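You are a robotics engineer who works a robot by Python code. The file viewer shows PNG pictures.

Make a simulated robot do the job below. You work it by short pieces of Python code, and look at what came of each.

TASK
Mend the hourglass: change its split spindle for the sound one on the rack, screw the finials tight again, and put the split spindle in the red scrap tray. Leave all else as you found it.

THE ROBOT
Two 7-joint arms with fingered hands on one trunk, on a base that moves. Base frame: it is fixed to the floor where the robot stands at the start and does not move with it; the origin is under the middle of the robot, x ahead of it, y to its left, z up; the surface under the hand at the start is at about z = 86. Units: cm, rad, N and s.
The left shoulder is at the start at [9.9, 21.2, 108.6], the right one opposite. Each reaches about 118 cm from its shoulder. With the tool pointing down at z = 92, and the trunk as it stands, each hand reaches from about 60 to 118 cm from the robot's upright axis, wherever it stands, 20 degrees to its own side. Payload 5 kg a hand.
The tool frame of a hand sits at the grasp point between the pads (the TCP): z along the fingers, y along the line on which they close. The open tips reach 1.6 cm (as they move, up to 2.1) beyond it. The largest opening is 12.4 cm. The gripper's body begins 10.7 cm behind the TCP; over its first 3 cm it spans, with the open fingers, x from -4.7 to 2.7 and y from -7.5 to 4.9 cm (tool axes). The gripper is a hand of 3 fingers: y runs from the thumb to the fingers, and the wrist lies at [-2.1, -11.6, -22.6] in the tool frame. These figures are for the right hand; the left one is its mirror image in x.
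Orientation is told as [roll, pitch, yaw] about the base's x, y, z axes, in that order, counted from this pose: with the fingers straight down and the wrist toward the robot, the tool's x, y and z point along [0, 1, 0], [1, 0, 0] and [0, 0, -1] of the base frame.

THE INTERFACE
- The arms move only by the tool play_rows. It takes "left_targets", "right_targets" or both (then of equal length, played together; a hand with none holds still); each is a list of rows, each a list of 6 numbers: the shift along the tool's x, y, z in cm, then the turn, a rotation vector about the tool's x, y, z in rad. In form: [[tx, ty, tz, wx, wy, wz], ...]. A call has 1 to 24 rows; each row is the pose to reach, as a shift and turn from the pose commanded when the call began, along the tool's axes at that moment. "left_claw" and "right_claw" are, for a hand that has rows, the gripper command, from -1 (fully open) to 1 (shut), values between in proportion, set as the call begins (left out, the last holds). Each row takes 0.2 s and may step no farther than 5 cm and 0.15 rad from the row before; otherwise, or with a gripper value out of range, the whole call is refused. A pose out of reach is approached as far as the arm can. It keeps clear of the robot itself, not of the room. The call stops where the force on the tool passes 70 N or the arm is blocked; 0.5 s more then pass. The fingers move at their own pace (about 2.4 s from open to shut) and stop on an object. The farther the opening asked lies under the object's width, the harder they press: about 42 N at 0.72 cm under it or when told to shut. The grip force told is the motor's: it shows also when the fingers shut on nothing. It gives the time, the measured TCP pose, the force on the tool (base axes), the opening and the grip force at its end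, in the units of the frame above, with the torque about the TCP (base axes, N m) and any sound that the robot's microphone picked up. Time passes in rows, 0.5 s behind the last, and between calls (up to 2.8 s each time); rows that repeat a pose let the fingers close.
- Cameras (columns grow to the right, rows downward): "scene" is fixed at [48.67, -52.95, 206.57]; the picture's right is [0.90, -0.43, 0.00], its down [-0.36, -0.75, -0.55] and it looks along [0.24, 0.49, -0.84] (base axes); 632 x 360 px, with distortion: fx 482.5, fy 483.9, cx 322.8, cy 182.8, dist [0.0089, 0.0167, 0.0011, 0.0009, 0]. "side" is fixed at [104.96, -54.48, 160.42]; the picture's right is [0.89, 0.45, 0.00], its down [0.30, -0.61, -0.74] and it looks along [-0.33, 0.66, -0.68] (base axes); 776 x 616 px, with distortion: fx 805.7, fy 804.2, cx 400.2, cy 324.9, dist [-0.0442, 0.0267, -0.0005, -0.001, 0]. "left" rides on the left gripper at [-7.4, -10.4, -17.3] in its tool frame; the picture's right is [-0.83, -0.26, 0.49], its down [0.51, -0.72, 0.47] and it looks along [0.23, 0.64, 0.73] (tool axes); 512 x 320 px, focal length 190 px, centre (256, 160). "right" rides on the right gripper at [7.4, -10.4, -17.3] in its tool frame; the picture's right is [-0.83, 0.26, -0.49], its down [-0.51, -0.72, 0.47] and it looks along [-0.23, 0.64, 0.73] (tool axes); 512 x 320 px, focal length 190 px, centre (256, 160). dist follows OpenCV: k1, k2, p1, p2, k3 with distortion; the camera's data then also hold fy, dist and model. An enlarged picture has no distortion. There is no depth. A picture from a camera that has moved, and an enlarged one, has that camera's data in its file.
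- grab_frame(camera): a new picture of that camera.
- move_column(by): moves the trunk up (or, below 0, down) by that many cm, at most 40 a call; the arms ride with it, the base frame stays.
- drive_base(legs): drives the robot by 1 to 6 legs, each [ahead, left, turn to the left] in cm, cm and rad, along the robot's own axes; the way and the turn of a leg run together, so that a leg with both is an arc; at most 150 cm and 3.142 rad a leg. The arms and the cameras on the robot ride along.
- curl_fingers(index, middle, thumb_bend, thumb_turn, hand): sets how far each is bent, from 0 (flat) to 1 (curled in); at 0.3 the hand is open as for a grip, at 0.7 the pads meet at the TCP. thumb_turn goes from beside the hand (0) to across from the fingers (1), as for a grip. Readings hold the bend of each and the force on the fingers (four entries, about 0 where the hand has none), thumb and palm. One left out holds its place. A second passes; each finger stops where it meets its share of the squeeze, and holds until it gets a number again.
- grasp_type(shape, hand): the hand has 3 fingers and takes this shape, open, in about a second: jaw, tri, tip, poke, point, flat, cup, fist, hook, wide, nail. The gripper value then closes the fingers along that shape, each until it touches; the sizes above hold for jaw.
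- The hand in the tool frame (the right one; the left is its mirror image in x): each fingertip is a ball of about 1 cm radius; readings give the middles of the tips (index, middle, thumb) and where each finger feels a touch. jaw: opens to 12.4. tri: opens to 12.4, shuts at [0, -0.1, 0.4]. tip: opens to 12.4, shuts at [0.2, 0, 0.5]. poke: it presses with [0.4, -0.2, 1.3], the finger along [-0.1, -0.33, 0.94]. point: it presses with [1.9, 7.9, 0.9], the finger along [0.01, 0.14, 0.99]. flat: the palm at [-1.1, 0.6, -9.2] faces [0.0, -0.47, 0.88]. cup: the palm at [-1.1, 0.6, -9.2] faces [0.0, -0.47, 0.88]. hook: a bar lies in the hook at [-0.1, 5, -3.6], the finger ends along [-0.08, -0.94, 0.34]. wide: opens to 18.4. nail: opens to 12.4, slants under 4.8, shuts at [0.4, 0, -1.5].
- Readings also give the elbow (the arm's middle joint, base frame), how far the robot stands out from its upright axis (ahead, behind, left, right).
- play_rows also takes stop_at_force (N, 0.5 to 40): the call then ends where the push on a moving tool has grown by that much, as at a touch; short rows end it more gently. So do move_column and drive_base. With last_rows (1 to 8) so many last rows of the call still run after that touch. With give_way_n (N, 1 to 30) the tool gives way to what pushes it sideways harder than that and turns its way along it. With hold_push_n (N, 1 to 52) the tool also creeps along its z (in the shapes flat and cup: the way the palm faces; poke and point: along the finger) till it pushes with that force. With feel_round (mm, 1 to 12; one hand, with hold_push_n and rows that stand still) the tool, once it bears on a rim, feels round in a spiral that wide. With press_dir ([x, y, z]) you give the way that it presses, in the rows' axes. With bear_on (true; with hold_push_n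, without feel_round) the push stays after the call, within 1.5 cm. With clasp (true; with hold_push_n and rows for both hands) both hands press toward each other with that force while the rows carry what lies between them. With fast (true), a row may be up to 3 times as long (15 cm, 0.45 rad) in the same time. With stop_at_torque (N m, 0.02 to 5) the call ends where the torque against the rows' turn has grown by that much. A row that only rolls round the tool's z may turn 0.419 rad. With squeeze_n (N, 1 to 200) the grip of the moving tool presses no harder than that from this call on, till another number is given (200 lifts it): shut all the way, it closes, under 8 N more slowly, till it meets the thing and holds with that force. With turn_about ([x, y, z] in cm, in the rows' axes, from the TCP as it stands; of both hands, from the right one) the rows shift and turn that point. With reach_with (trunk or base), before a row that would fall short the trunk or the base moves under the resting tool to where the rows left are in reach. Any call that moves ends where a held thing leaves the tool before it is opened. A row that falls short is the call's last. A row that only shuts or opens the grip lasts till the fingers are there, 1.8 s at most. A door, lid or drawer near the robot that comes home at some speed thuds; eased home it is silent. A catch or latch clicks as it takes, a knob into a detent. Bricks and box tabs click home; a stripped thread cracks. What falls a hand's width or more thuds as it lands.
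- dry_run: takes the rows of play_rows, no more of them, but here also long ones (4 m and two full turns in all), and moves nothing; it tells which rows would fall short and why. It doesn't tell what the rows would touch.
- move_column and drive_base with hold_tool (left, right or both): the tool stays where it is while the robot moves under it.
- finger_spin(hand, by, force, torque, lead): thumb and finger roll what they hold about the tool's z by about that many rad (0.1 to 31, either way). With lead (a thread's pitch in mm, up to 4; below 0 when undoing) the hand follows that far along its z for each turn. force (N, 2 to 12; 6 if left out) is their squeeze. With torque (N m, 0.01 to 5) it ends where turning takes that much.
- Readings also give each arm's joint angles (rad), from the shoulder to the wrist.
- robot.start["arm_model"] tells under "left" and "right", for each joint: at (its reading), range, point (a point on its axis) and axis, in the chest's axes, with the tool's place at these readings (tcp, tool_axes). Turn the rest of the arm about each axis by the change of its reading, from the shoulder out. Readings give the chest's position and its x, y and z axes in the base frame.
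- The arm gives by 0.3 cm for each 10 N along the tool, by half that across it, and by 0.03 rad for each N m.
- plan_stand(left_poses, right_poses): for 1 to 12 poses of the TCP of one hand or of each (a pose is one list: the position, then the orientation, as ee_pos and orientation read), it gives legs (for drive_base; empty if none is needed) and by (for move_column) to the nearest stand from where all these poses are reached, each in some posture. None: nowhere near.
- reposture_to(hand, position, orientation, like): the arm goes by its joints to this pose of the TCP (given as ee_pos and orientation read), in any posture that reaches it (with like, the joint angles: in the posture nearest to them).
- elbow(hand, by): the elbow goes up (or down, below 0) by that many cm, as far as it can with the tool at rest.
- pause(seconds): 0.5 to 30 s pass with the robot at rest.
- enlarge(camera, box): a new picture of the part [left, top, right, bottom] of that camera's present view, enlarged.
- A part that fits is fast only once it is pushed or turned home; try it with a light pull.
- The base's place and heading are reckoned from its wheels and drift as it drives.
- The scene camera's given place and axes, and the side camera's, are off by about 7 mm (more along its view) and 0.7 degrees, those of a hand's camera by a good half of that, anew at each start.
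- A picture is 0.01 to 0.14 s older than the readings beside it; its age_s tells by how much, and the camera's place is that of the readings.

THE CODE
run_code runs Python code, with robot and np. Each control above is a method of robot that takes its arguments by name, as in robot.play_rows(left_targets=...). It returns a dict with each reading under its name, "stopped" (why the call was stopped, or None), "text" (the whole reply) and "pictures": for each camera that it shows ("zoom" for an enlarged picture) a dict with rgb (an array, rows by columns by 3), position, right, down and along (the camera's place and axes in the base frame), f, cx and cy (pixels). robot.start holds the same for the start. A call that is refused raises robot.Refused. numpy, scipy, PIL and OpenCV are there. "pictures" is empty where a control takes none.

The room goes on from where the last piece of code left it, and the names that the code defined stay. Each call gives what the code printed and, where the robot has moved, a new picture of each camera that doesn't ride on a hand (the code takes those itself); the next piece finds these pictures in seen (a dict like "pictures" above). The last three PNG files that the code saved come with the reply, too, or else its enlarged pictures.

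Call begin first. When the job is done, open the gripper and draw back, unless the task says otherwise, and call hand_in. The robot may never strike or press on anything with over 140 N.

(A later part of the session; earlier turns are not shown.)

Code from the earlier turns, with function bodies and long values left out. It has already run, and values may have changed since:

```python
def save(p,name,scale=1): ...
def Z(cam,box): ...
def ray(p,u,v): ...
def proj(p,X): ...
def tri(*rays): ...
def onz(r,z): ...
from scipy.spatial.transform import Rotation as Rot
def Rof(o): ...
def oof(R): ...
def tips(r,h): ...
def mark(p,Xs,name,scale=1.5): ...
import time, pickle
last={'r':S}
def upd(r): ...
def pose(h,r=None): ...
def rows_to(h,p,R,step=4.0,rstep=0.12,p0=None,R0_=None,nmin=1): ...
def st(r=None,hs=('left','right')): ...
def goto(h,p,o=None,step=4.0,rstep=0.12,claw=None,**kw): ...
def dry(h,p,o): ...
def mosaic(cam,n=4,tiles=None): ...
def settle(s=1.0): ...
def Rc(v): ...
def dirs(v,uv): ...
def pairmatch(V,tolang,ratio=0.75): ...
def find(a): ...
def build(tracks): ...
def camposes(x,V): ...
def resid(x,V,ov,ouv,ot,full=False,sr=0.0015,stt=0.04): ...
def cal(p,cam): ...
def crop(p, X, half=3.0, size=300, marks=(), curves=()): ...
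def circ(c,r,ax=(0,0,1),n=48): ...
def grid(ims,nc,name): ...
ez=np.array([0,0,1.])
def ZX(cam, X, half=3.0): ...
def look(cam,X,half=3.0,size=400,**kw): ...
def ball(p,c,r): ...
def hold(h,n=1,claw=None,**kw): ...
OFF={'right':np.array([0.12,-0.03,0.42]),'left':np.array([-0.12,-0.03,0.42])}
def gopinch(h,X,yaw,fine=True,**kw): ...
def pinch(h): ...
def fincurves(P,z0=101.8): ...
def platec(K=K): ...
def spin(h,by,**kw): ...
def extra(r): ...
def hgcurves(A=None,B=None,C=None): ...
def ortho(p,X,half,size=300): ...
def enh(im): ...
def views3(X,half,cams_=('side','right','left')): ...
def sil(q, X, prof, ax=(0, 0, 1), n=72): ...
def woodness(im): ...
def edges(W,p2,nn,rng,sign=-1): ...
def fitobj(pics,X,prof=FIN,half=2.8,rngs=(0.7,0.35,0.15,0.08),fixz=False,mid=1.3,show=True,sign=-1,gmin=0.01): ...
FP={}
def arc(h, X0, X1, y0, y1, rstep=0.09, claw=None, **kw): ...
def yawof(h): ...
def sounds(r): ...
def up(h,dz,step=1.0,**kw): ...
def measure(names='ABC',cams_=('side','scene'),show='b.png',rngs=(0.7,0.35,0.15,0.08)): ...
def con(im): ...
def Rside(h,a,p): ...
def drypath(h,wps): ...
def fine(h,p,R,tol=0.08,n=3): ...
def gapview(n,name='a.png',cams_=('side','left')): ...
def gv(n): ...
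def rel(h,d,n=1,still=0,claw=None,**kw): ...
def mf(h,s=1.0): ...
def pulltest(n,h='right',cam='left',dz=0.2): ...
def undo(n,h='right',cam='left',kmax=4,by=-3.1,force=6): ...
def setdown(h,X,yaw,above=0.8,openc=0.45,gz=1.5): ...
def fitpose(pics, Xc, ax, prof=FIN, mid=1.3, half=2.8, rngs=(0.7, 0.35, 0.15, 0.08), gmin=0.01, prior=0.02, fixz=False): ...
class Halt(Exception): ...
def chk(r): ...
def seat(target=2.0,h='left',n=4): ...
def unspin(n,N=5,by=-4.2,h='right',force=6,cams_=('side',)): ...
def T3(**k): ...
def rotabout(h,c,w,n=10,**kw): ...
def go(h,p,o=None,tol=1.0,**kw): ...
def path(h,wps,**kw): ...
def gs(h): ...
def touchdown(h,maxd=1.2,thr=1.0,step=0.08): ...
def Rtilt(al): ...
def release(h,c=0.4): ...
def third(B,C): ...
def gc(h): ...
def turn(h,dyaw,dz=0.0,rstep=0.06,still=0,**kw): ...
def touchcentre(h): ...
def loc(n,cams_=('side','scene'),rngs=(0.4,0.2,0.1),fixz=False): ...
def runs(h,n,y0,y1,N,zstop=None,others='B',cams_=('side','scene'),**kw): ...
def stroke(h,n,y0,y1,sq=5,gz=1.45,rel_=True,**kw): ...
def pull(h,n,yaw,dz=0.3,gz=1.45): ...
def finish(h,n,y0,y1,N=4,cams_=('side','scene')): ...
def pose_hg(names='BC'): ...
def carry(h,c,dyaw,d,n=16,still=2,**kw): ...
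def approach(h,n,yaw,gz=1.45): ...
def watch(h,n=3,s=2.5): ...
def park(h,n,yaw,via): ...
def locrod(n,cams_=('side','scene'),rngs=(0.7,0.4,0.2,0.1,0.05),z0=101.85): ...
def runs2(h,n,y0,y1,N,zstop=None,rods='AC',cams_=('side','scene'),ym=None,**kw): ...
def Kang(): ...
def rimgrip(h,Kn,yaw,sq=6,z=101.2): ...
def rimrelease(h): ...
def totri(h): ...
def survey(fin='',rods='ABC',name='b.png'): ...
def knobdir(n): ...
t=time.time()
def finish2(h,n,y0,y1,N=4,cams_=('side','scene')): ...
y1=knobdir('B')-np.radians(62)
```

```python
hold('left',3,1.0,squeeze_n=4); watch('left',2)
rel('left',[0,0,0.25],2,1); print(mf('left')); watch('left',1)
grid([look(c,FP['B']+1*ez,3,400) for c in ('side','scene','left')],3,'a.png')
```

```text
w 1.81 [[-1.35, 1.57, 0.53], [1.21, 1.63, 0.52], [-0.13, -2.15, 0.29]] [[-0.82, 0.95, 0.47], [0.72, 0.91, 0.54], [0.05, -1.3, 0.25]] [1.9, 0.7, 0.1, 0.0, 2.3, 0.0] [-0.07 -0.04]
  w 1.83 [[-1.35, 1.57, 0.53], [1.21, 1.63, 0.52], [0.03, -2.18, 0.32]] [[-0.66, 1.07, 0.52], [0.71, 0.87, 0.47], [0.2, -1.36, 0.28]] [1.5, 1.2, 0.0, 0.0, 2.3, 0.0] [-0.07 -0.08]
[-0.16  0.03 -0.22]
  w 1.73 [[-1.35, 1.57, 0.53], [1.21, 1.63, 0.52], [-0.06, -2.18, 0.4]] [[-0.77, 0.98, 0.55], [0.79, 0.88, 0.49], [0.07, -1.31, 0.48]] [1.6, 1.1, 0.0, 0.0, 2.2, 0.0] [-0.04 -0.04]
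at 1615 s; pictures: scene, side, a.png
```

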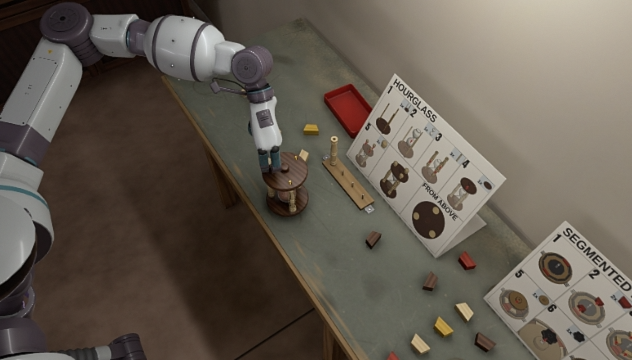

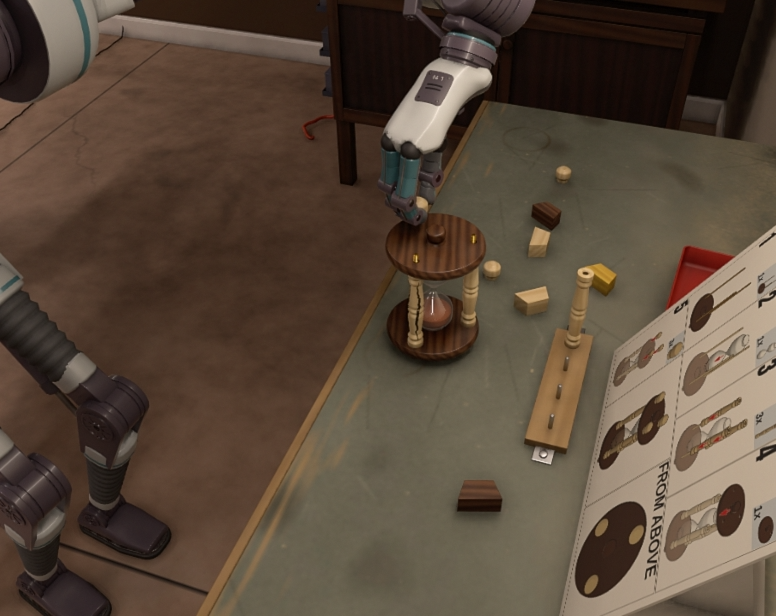

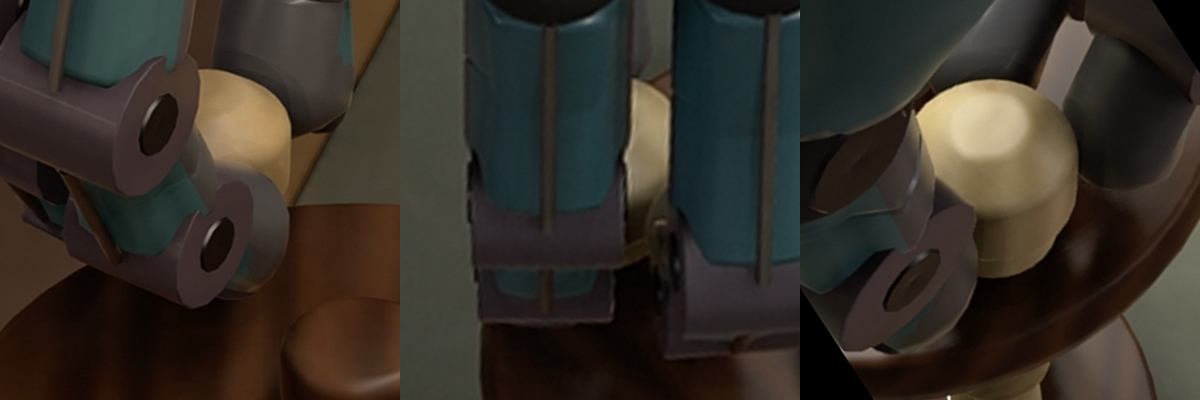

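```python
park('left','B',-0.2,[[74,30,107],[72,39,95]])
go('left',[70,46,112],[0,0,-0.4],step=3); settle()
FP['B']=np.array([68.8,20.5,101.85]); Kn,a=survey('','ABC')
```

```text
[ 0.44  0.   -0.07]
  grip 1.73 [[-1.35, 1.57, 0.53], [1.21, 1.63, 0.52], [-0.06, -2.18, 0.4]] [1.6, 1.1, 0.0, 0.0, 2.3, 0.1]
  grip 1.73 [[-1.35, 1.57, 0.53], [1.21, 1.63, 0.52], [-0.06, -2.18, 0.4]] [1.7, 1.1, 0.0, 0.0, 2.3, 0.1]
  grip 1.72 [[-1.35, 1.57, 0.53], [1.21, 1.63, 0.52], [-0.06, -2.18, 0.4]] [1.7, 1.2, 0.0, 0.0, 2.3, 0.0]
  grip 1.72 [[-1.35, 1.57, 0.53], [1.21, 1.63, 0.52], [-0.06, -2.18, 0.4]] [1.6, 1.1, 0.0, 0.0, 2.3, 0.0]
touchdown after 0.72 [ 0.12 -0.01  1.81] [71.94 39.1  87.89]
[72.01 38.97 86.2 ] 0.01548286614862244
rod A [ 72.24  13.24 101.85] 0.015
rod B [ 68.85  20.47 101.85] 0.019
rod C [ 76.79  19.79 101.85] 0.014
[np.float64(7.98), np.float64(7.97), np.float64(7.98)]
K [72.63 17.83  0.  ] moved [-1.4   3.37] turned 0.8
at 1653 s; pictures: scene, side, a.png, b.png
```

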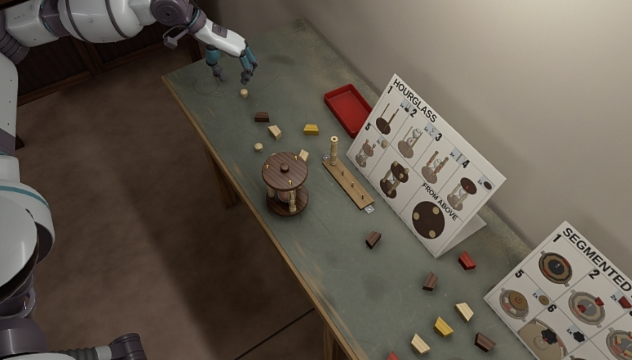

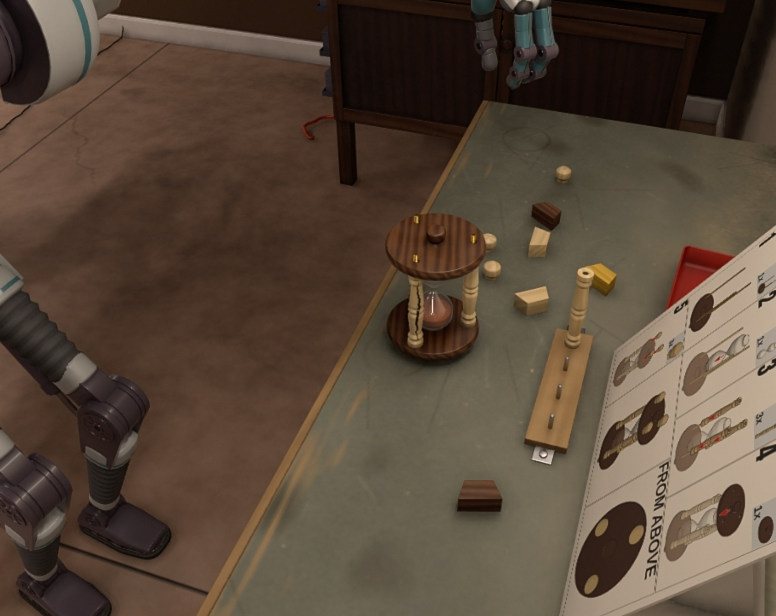

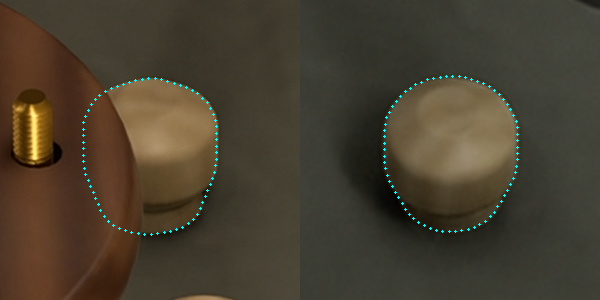

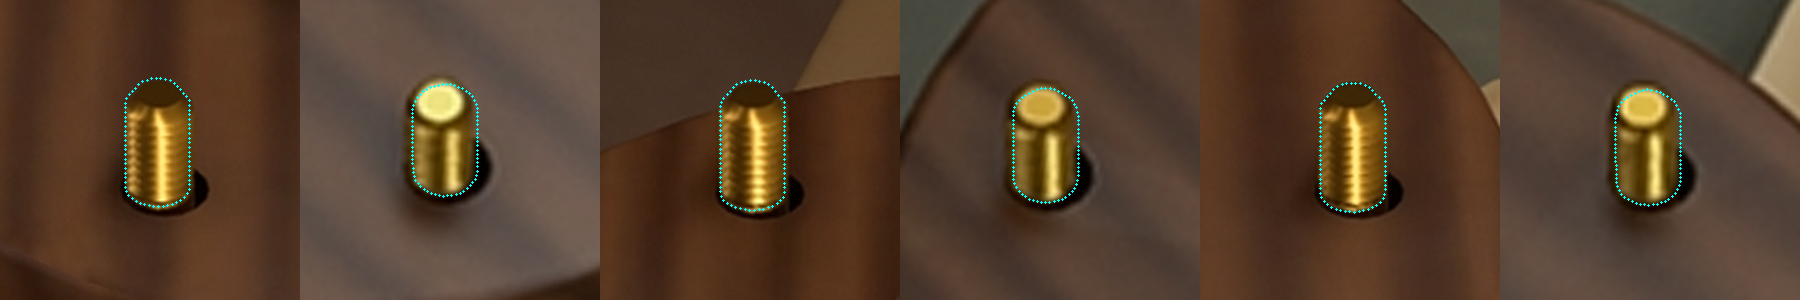

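```python
path('right',[([62,-35,116],[0,-0.1,0.1]),([70,-5,118],[0,0,0.3])],step=3)
rimgrip('right',Kn+[0.08,0.02,0],0.3,sq=6,z=101.2)
grid([look(c_,Kn+98*ez,10,600) for c_ in ('side','left','right')],3,'a.png')
```

```text
right [61.96, -35.26, 115.84] [0.001, -0.1, 0.102] elbow [11.21, -61.55, 144.56] [0.555, 2.129, 0.138, 2.213, -1.539, 0.752, -2.356]
right [70.04, -4.97, 118.18] [-0.002, 0.0, 0.298] elbow [37.14, -48.25, 146.16] [-0.239, 2.482, 1.08, 1.967, -1.532, 0.997, -2.133]
[ 0.25 -0.22 -0.21]
[-0.09  0.11 -0.04] None
  grip 7.54 [[0.84, 4.66, 0.54], [-1.45, 4.66, 0.54], [0.06, -4.81, 0.38]] [0.0, 0.1, 0.1, 0.0, 0.0, 0.0]
at 1773 s; pictures: scene, side, a.png
```

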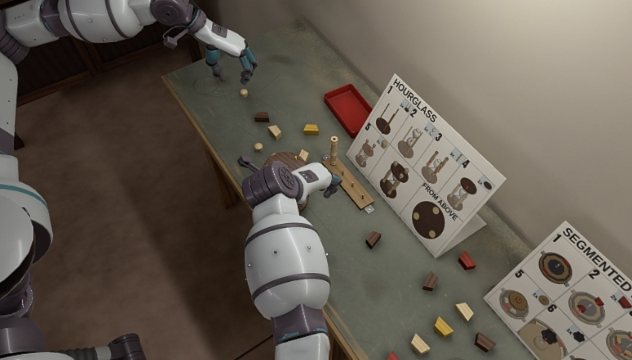

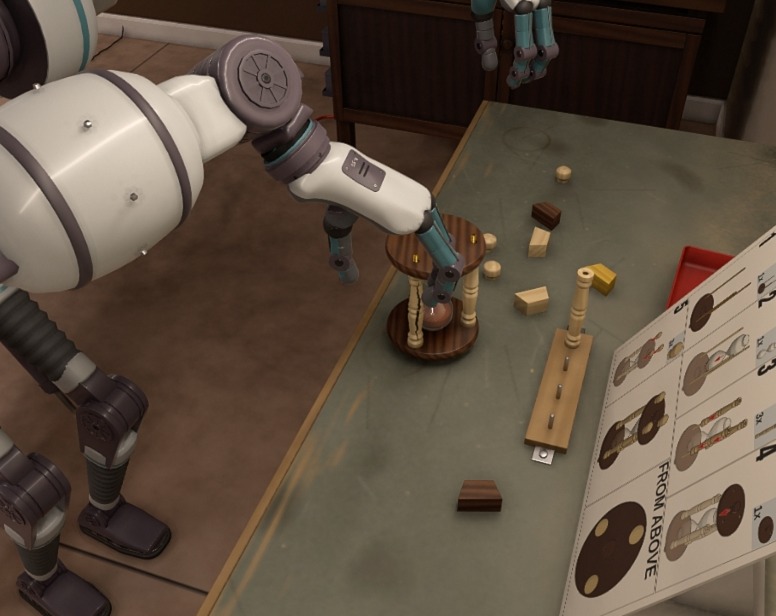

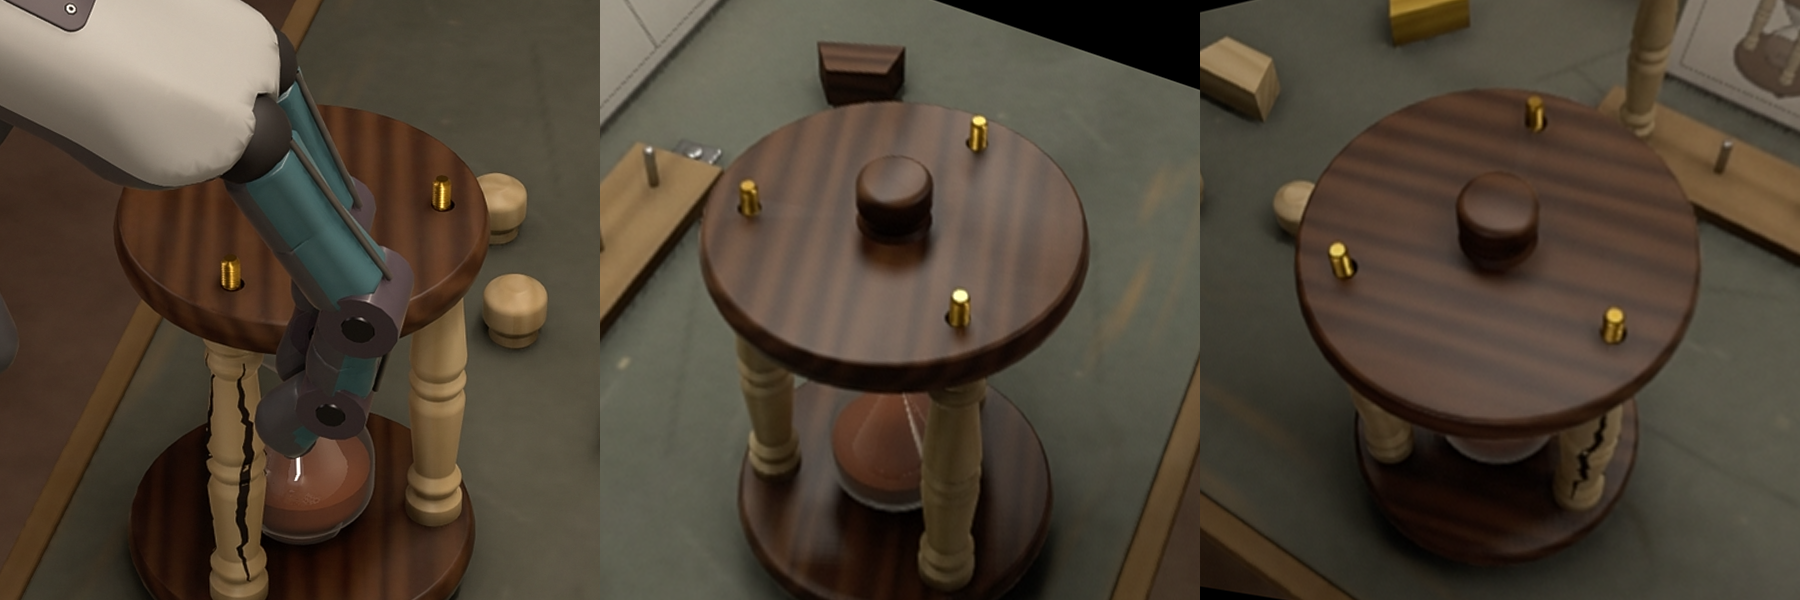

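```python
print(last['r']['right_ee_pos'],last['r']['right_orientation'],last['r']['right_joint angles'],last['r']['right_elbow'],last['r']['chest position'])
print(dry('right',Kn+112*ez,[0,0,0.3]))
def gopinch(h,X,yaw,fine=True,**kw):
    R=Rof([0,0,yaw]) if np.ndim(yaw)==0 else (Rof(yaw) if np.ndim(yaw)==1 else yaw)
    p=np.array(X)-R@OFF[h]
    r=goto(h,p,R,**kw)
    if r['stopped']: return r
    if np.linalg.norm(pose(h)[0]-p)>1.0: print(r['text']); raise Halt('fell short')
    if fine:
        for i in range(3):
            settle(0.5)
            a,Ra=pose(h)
            if np.linalg.norm(a-p)<0.09 and Rot.from_matrix(Ra.T@R).magnitude()<0.006: break
            goto(h,p,R)
        else: settle(0.5)
    return last['r']
```

```text
[73.4, 4.65, 106.05] [0.103, -0.026, 0.201] [-0.885, 2.559, 1.576, 1.934, -2.014, 1.267, -1.873] [49.35, -44.65, 125.7] [6.3, 0.07, 120.34]
right hand would fall short: row 1, 2 (row 1: joint 2 at its end (1 is at the shoulder); short by 7.2 cm and 0.07 rad; another posture of the arm reaches the last pose; with reach_with the robot looks for a place from which the rows are in reach)
right fingertips at the last pose, as now bent (base frame): [[76.8, 19.7, 111.7], [77.4, 17.4, 111.7], [68.0, 16.1, 111.9]]
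at 1773 s; pictures: scene, side
```

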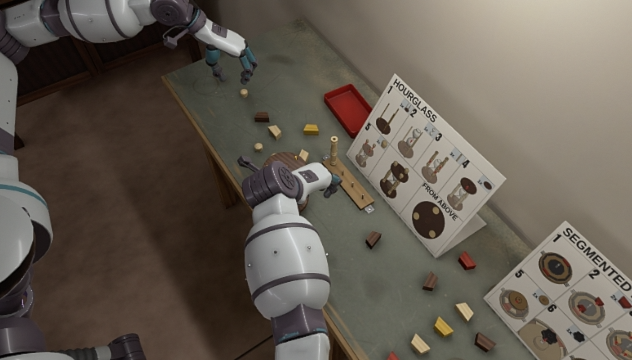

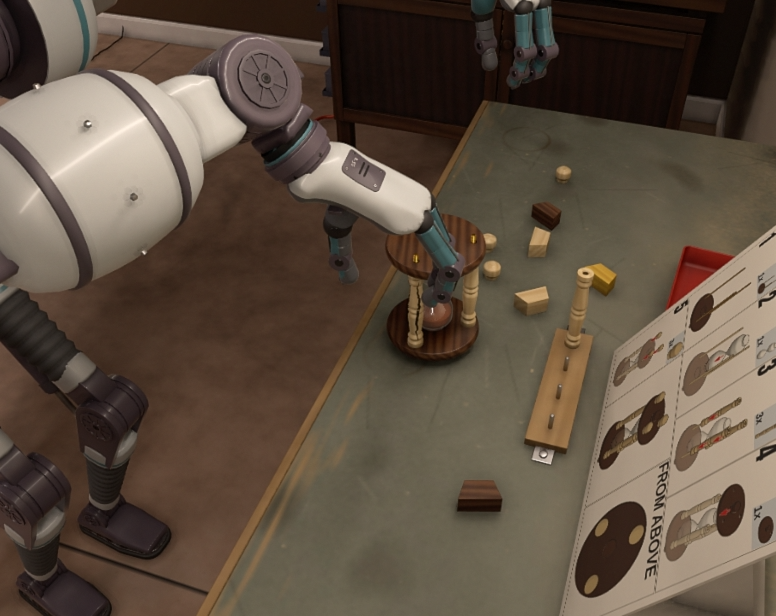

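```python
path('right',[([72,-5,114],[0,0,0.2]),([64,-32,118],[0,-0.1,0.1])],step=3)
r=upd(robot.reposture_to(hand='right',position=[66,-30,118],orientation=[0,0,0.2],like=[2.25,0.95,-1.1,2.0,-1.8,1.6,-2.35])); sounds(r); st(); print(r['right_joint angles'],r['right_elbow'])
print(drypath('right',[([70,-5,118],[0,0,0.3]),(Kn+112*ez,[0,0,0.3]),(Kn+101*ez,[0,0,0.3])]))
```

```text
right [71.9, -5.29, 114.05] [0.005, -0.002, 0.197] elbow [44.52, -50.33, 130.47] [-0.73, 2.414, 1.588, 1.972, -1.84, 1.367, -2.049]
right [63.95, -31.93, 118.31] [-0.004, -0.093, 0.103] elbow [23.02, -66.41, 125.57] [-0.618, 1.833, 1.62, 2.171, -1.745, 1.354, -2.351]
left p [69.97, 45.86, 112.02] o [0.007, 0.0, -0.402] F [0.2, 0.5, 0.2] T [-0.01, 0.01, 0.0] w 3.55 gf 0.1 ff [0.1, 0.0, 0.0, 0.1, 0.1, 0.0]
right p [65.93, -29.92, 118.03] o [0.003, -0.002, 0.198] F [0.1, 0.6, -0.7] T [-0.01, -0.02, -0.03] w 7.54 gf 0.1 ff [0.0, 0.1, 0.0, 0.0, 0.1, 0.0]
[2.053, 1.173, -0.998, 2.07, -1.745, 1.536, -2.484] [29.48, -63.66, 119.81]
every row is in reach
at 1787 s; pictures: scene, side
```

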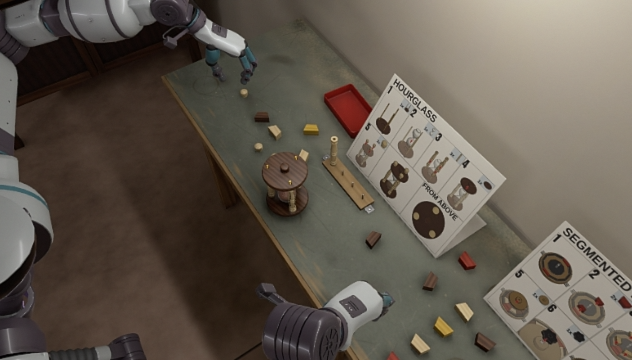

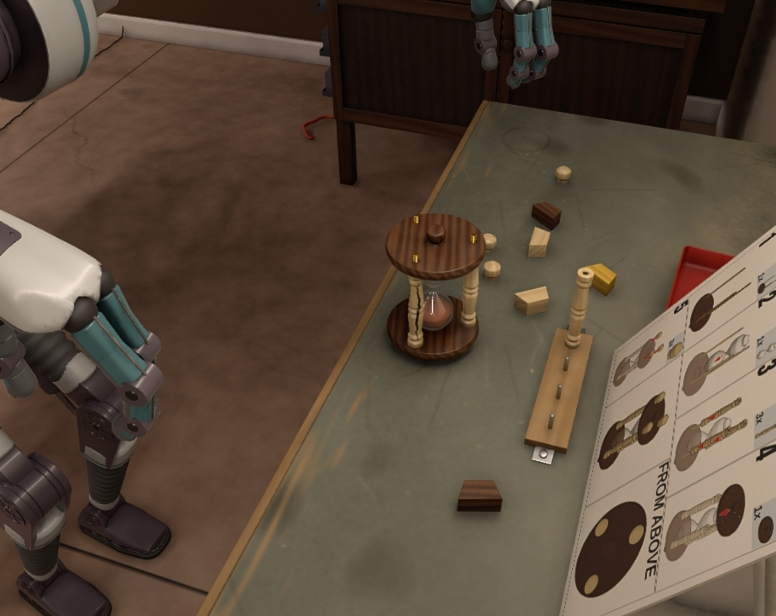

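```python
path('right',[([70,-5,118],[0,0,0.3])],step=3)
rimgrip('right',Kn+[0.08,0.02,0],0.3,sq=6,z=101.2); print(last['r']['right_joint angles'],last['r']['right_elbow'])
grid([look(c_,Kn+98*ez,10,600) for c_ in ('side','left','right')],3,'a.png')
```

```text
right [69.93, -5.13, 117.88] [-0.001, 0.003, 0.298] elbow [46.75, -49.22, 122.71] [2.173, 0.689, -1.157, 1.97, -1.878, 1.602, -2.222]
[-0.01 -0.14 -0.05]
[-0.71 -0.17  2.49] [[0.81, 5.82, -0.66], [-1.43, 5.81, 0.52], [-0.06, -6.17, -0.47]]
  grip 12.0 [[0.93, 6.73, 0.49], [-1.63, 6.71, 0.44], [0.02, -7.18, 0.25]] [3.9, 0.8, 0.1, 0.0, 5.8, 0.0]
[2.058, 0.269, -1.403, 1.765, -2.185, 1.48, -1.972] [55.07, -30.36, 116.95]
at 1809 s; pictures: scene, side, a.png
```

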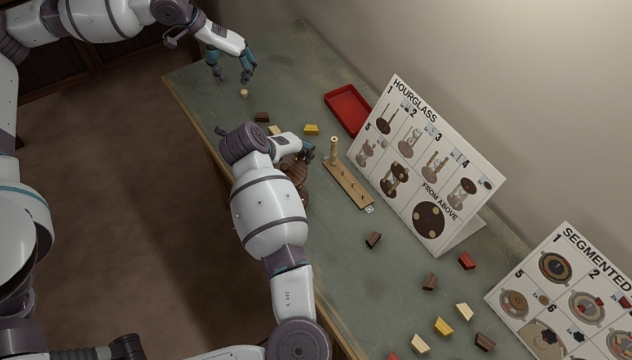

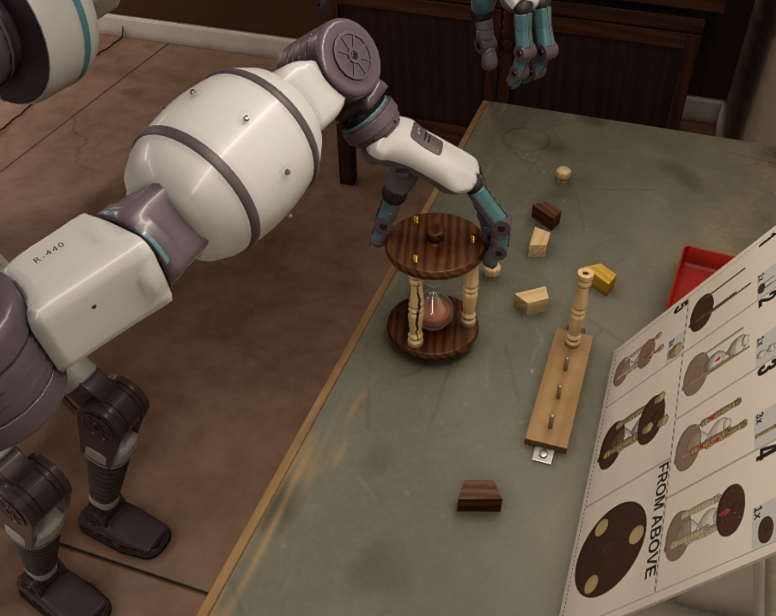

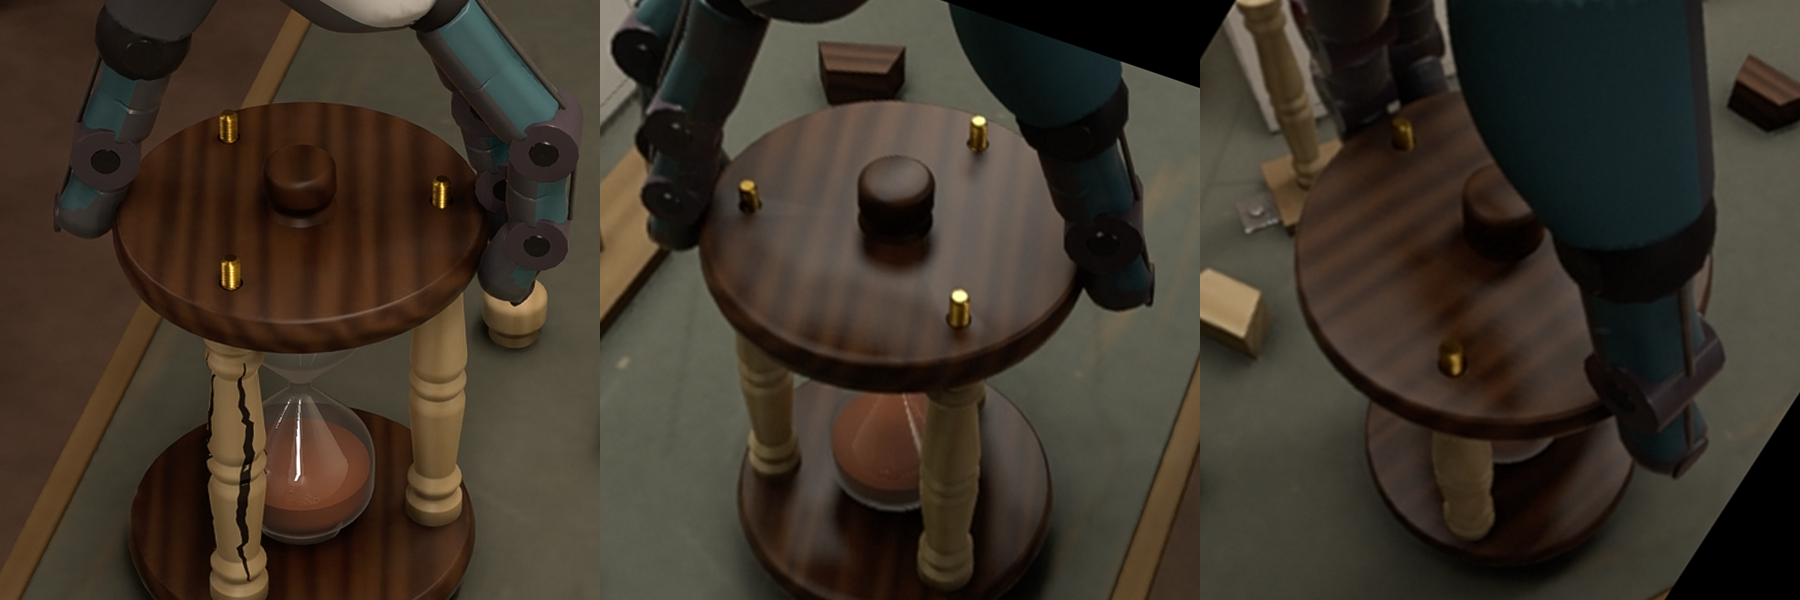

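```python
hold('right',4,0.2,squeeze_n=7.5); print(mf('right')); gs('right')
PL0=pose('right')
ims=[]
for k in range(3):
    r=chk(rel('right',[0,0,0.3],3,3)); print(r['right_mean force'],r['right_ft_torque'],r['right_ee_pos'],r['right_finger forces'],r.get('right_touch'))
    if r['right_mean force'][2]<-2.5: break
grid([look(c_,Kn+98*ez,10,600) for c_ in ('side','left','right')],3,'a.png')
```

```text
[-1.38 -0.11  3.09]
  grip 11.67 [[0.84, 6.62, 0.49], [-1.6, 6.61, 0.48], [0.02, -7.18, 0.25]] [4.7, 1.5, 0.1, 0.1, 7.6, 0.1]
[-0.18, -0.61, -0.63] [-0.02, 0.01, -0.01] [72.71, 18.06, 101.58] [4.7, 1.6, 0.0, 0.0, 6.5, 0.0] [[0.79, 5.77, -0.65], [-1.42, 5.9, 0.48], [0.01, -6.14, -0.18]]
[-0.61, -0.06, -0.37] [0.01, 0.01, -0.04] [72.75, 18.1, 101.86] [4.5, 2.7, 0.0, 0.1, 7.5, 0.0] [[0.82, 5.85, -0.15], [-1.5, 5.83, 0.44], [-0.01, -6.17, 0.28]]
[0.07, -0.59, 3.85] [-0.08, 0.28, -0.02] [72.78, 18.02, 102.6] [2.5, 1.3, 0.0, 0.1, 5.8, 0.0] [[0.8, 5.36, 0.66], [-1.28, 5.4, 0.66], [-0.12, -6.64, 1.13]]
at 1815 s; pictures: scene, side, a.png
```

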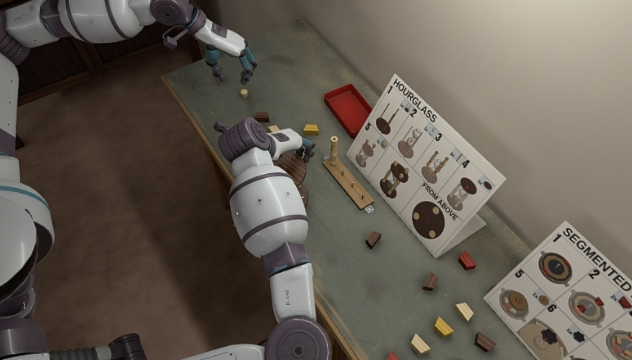

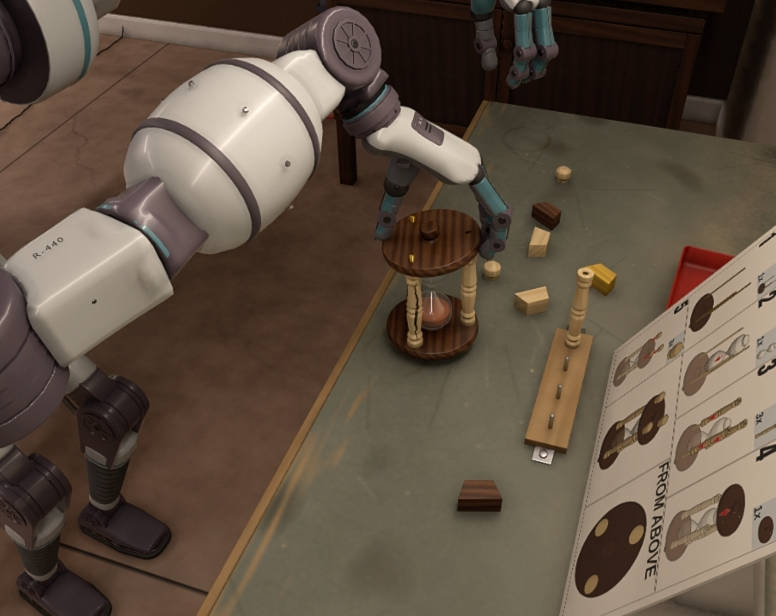

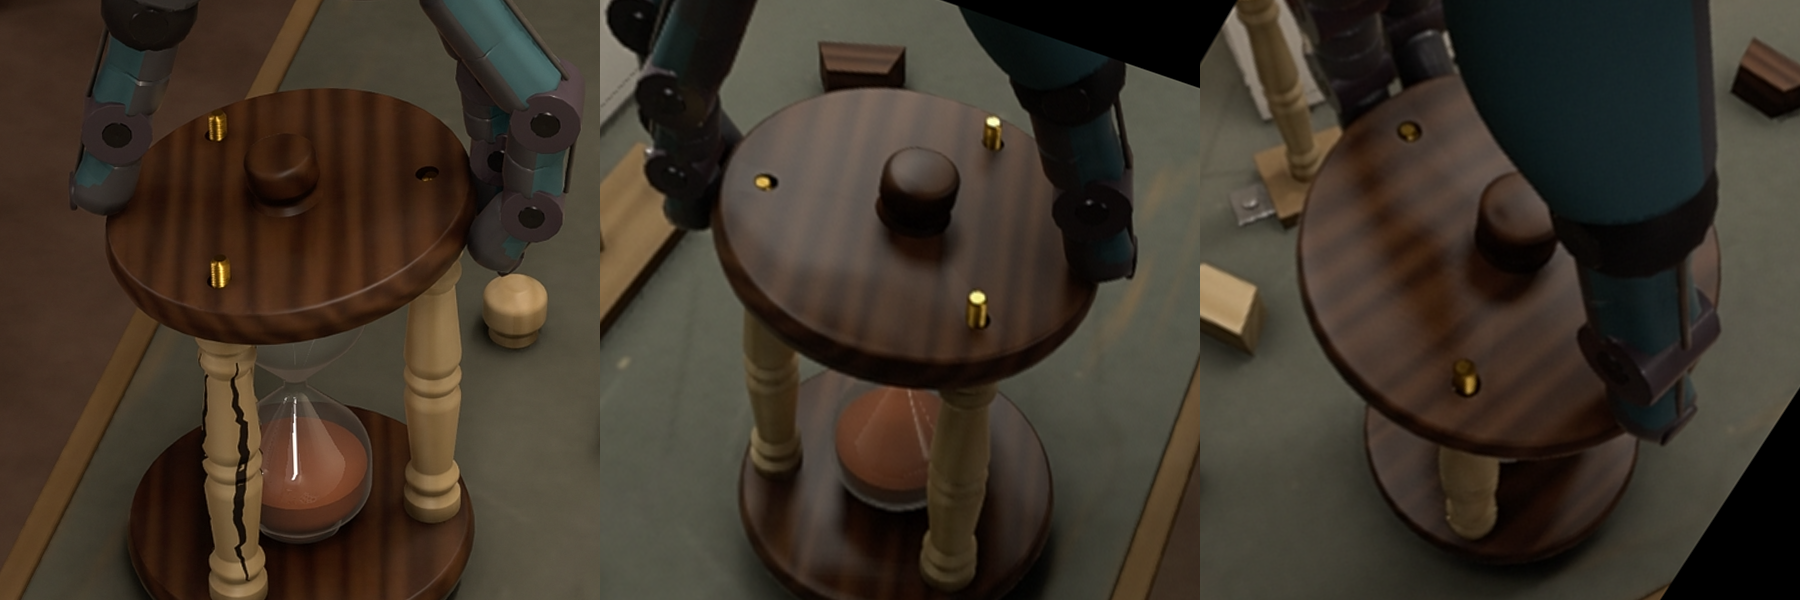

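```python
p,R=pose('right'); c=p+R@[-0.1,-6.6,1.1]
w=R[:,0]*0.085   # about tool x: +y side goes along +z (down)
print('finger side moves',np.cross(w,R[:,1]*12))
rotabout('right',c,w,10); print(mf('right'),last['r'].get('right_touch')); gs('right')
grid([look(c_,Kn+98*ez,10,600) for c_ in ('side','left')],2,'a.png')
```

```text
finger side moves [ 0.   -0.   -1.02]
[-0.98  0.09  7.2 ] [[0.79, 4.48, -0.48], None, [-0.19, -5.55, 1.18]]
  grip 8.87 [[0.83, 4.96, 0.53], [-1.53, 4.94, 0.51], [-0.15, -5.76, 0.39]] [3.9, 0.1, 0.1, 0.0, 8.1, 0.1]
at 1818 s; pictures: scene, side, a.png
```

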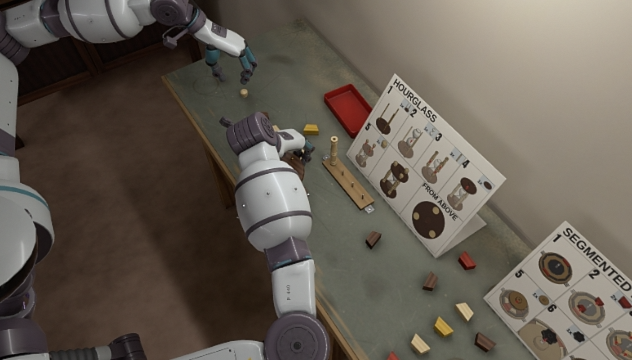

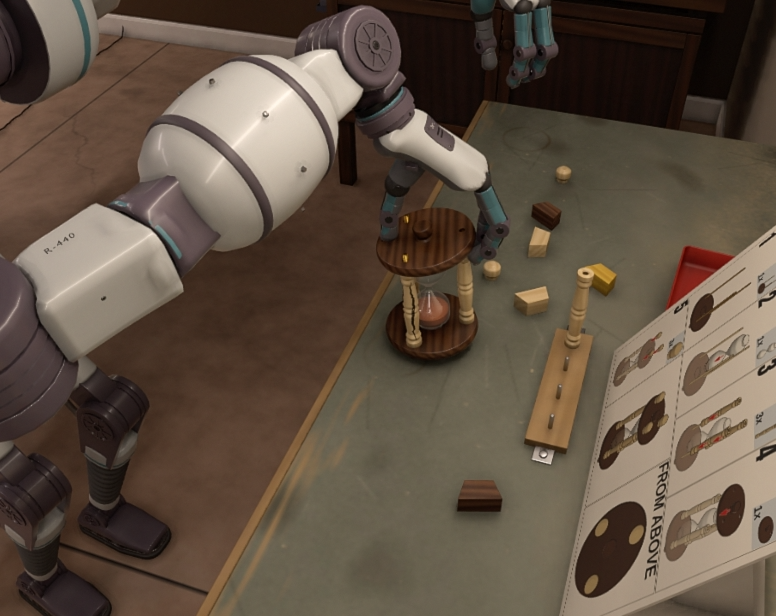

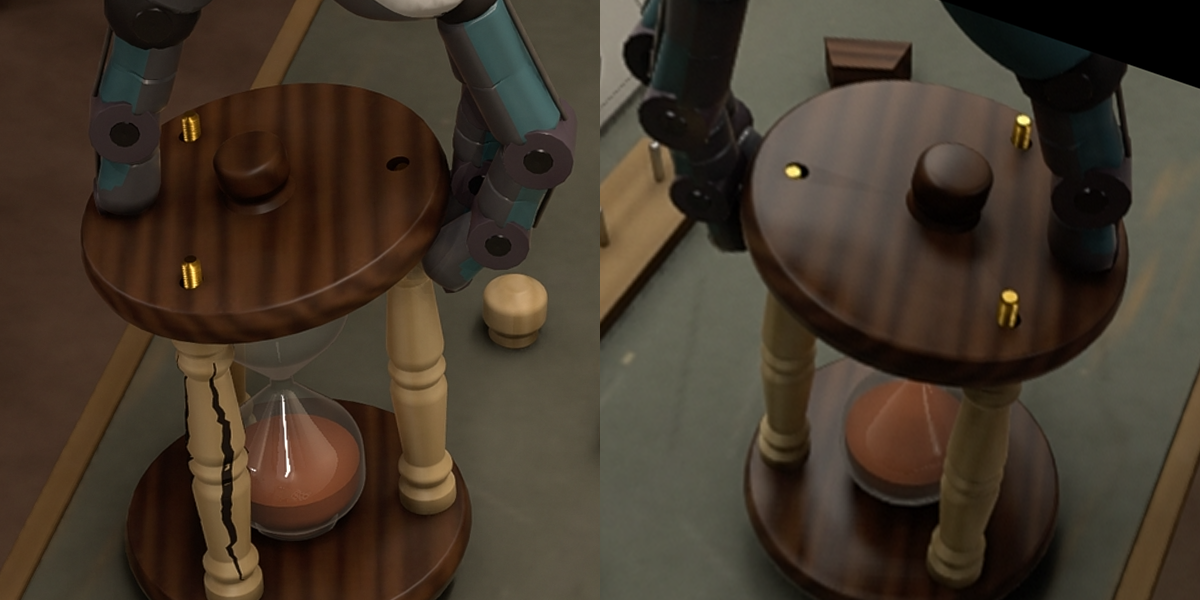

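```python
b=last['r']['right_bend']; print(b)
r=upd(robot.curl_fingers(index=b[0]-0.035,middle=b[1]-0.035,hand='right')); sounds(r); gs('right'); print(r['right_bend'],r['right_wrist_force'],r.get('right_touch'))
yh=pose('right')[1][:,1]*[1,1,0]
r=rel('right',yh*0.5+[0,0,0.2],4,2); gs('right'); print(r['right_mean force'],r.get('right_touch'))
grid([look(c_,Kn+98*ez,10,600) for c_ in ('side','left')],2,'a.png')
```

```text
[0.44, 0.45, 0.39, 0.99]
  grip 10.05 [[0.81, 5.5, 0.51], [-1.46, 5.53, 0.56], [-0.07, -6.05, 0.28]] [0.0, 0.0, 0.0, 0.0, 6.1, 0.0]
[0.41, 0.41, 0.4, 0.99] [-0.5, 0.4, 6.6] [None, None, [-0.16, -5.68, 1.15]]
  grip 10.03 [[0.81, 5.5, 0.51], [-1.46, 5.53, 0.56], [-0.07, -6.05, 0.28]] [0.1, 0.1, 0.0, 0.1, 4.7, 0.1]
[-0.31, 0.61, 4.52] [None, None, [-0.09, -5.84, 1.18]]
at 1821 s; pictures: scene, side, a.png
```

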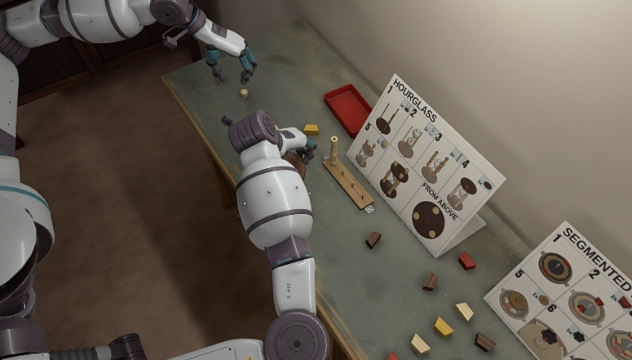

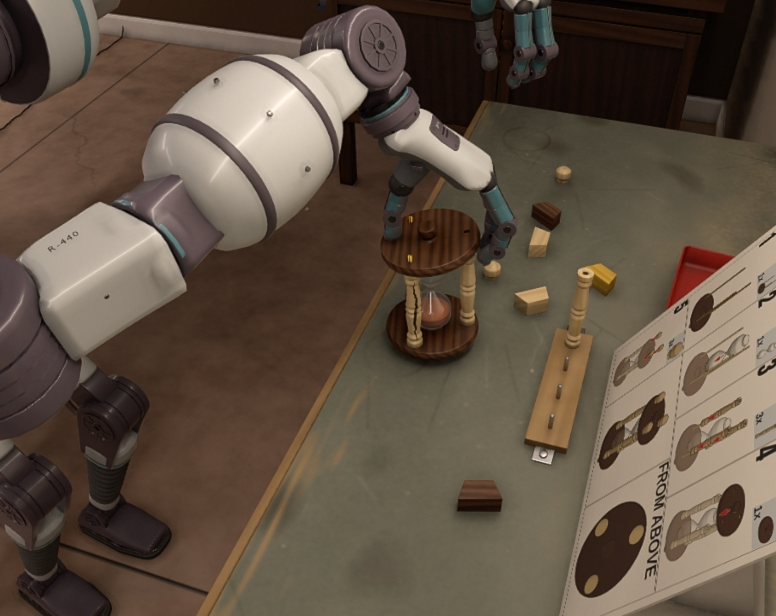

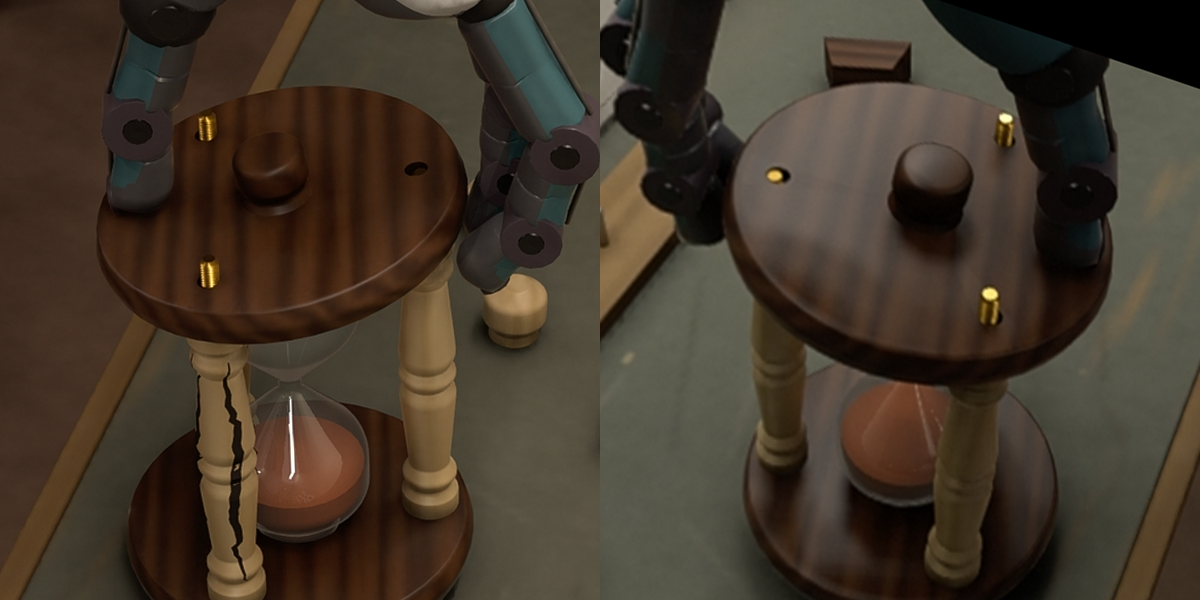

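```python
r=rel('right',yh*0.65+[0,0,0.2],6,2); print(r['right_mean force'],r.get('right_touch'))
for k in range(3):
    r=rel('right',[0,0,0.3],4,2); print(r['right_mean force'],r.get('right_touch'))
grid([look(c_,Kn+98*ez,10,600) for c_ in ('side','left')],2,'a.png')
```

```text
[-0.19, 0.63, 3.72] [None, [-1.42, 4.58, 0.17], [-0.01, -5.9, 1.27]]
[0.55, 0.08, 1.57] [None, [-1.41, 4.57, 0.36], [-0.1, -5.77, 1.28]]
STOPPED: stopped in row 5 (right hand): the held thing left the tool; the commanded pose is now the measured one
   >> ['stopped in row 5 (right hand): the held thing left the tool; the commanded pose is now the measured one']
Traceback (most recent call last):
  File "code100", line 3, in <module>
    r=rel('right',[0,0,0.3],4,2); print(r['right_mean force'],r.get('right_touch'))
                                        ~^^^^^^^^^^^^^^^^^^^^
KeyError: 'right_mean force'
at 1825 s; pictures: scene, side
```

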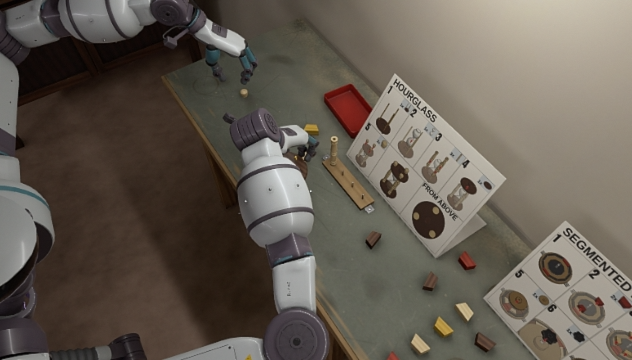

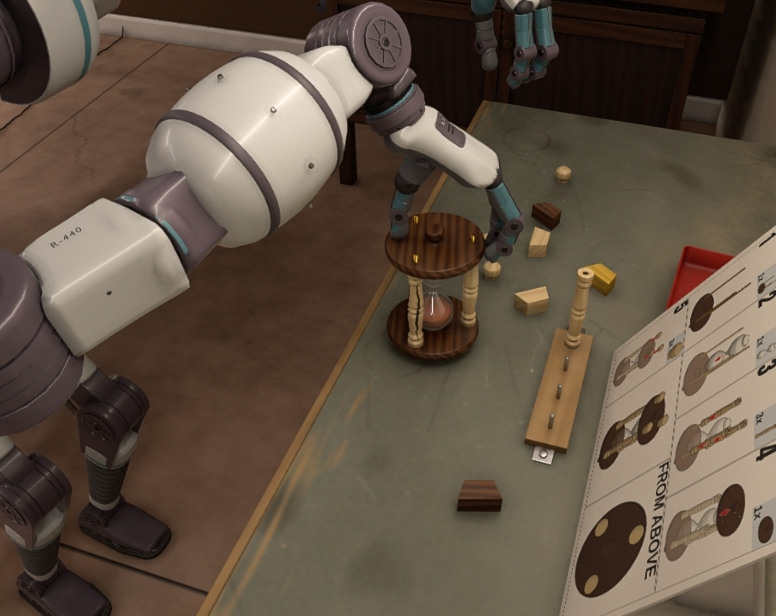

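```python
yh=pose('right')[1][:,1]*[1,1,0]
rel('right',yh*0.5+[0,0,0.5],3,1); print(mf('right'),last['r'].get('right_touch'))
rel('right',[0,0,8],10,1); hold('right',4,-0.55)
go('right',[70,-12,116],[0,0,0.3],step=3); settle()
Kn,a=survey('','ABC')
grid([look(c_,Kn+95*ez,11,700) for c_ in ('side','right')],2,'a.png')
```

```text
STOPPED: stopped in row 3 (right hand): the held thing left the tool; the commanded pose is now the measured one
   >> ['stopped in row 3 (right hand): the held thing left the tool; the commanded pose is now the measured one']
[-0.05 -0.04  0.71] None
rod A [ 72.27  13.25 101.85] 0.015
rod B [ 68.84  20.45 101.85] 0.017
rod C [ 76.77  19.84 101.85] 0.012
[np.float64(7.98), np.float64(7.96), np.float64(7.98)]
K [72.63 17.85  0.  ] moved [-1.4   3.38] turned 1.2
at 1835 s; pictures: scene, side, b.png, a.png
```

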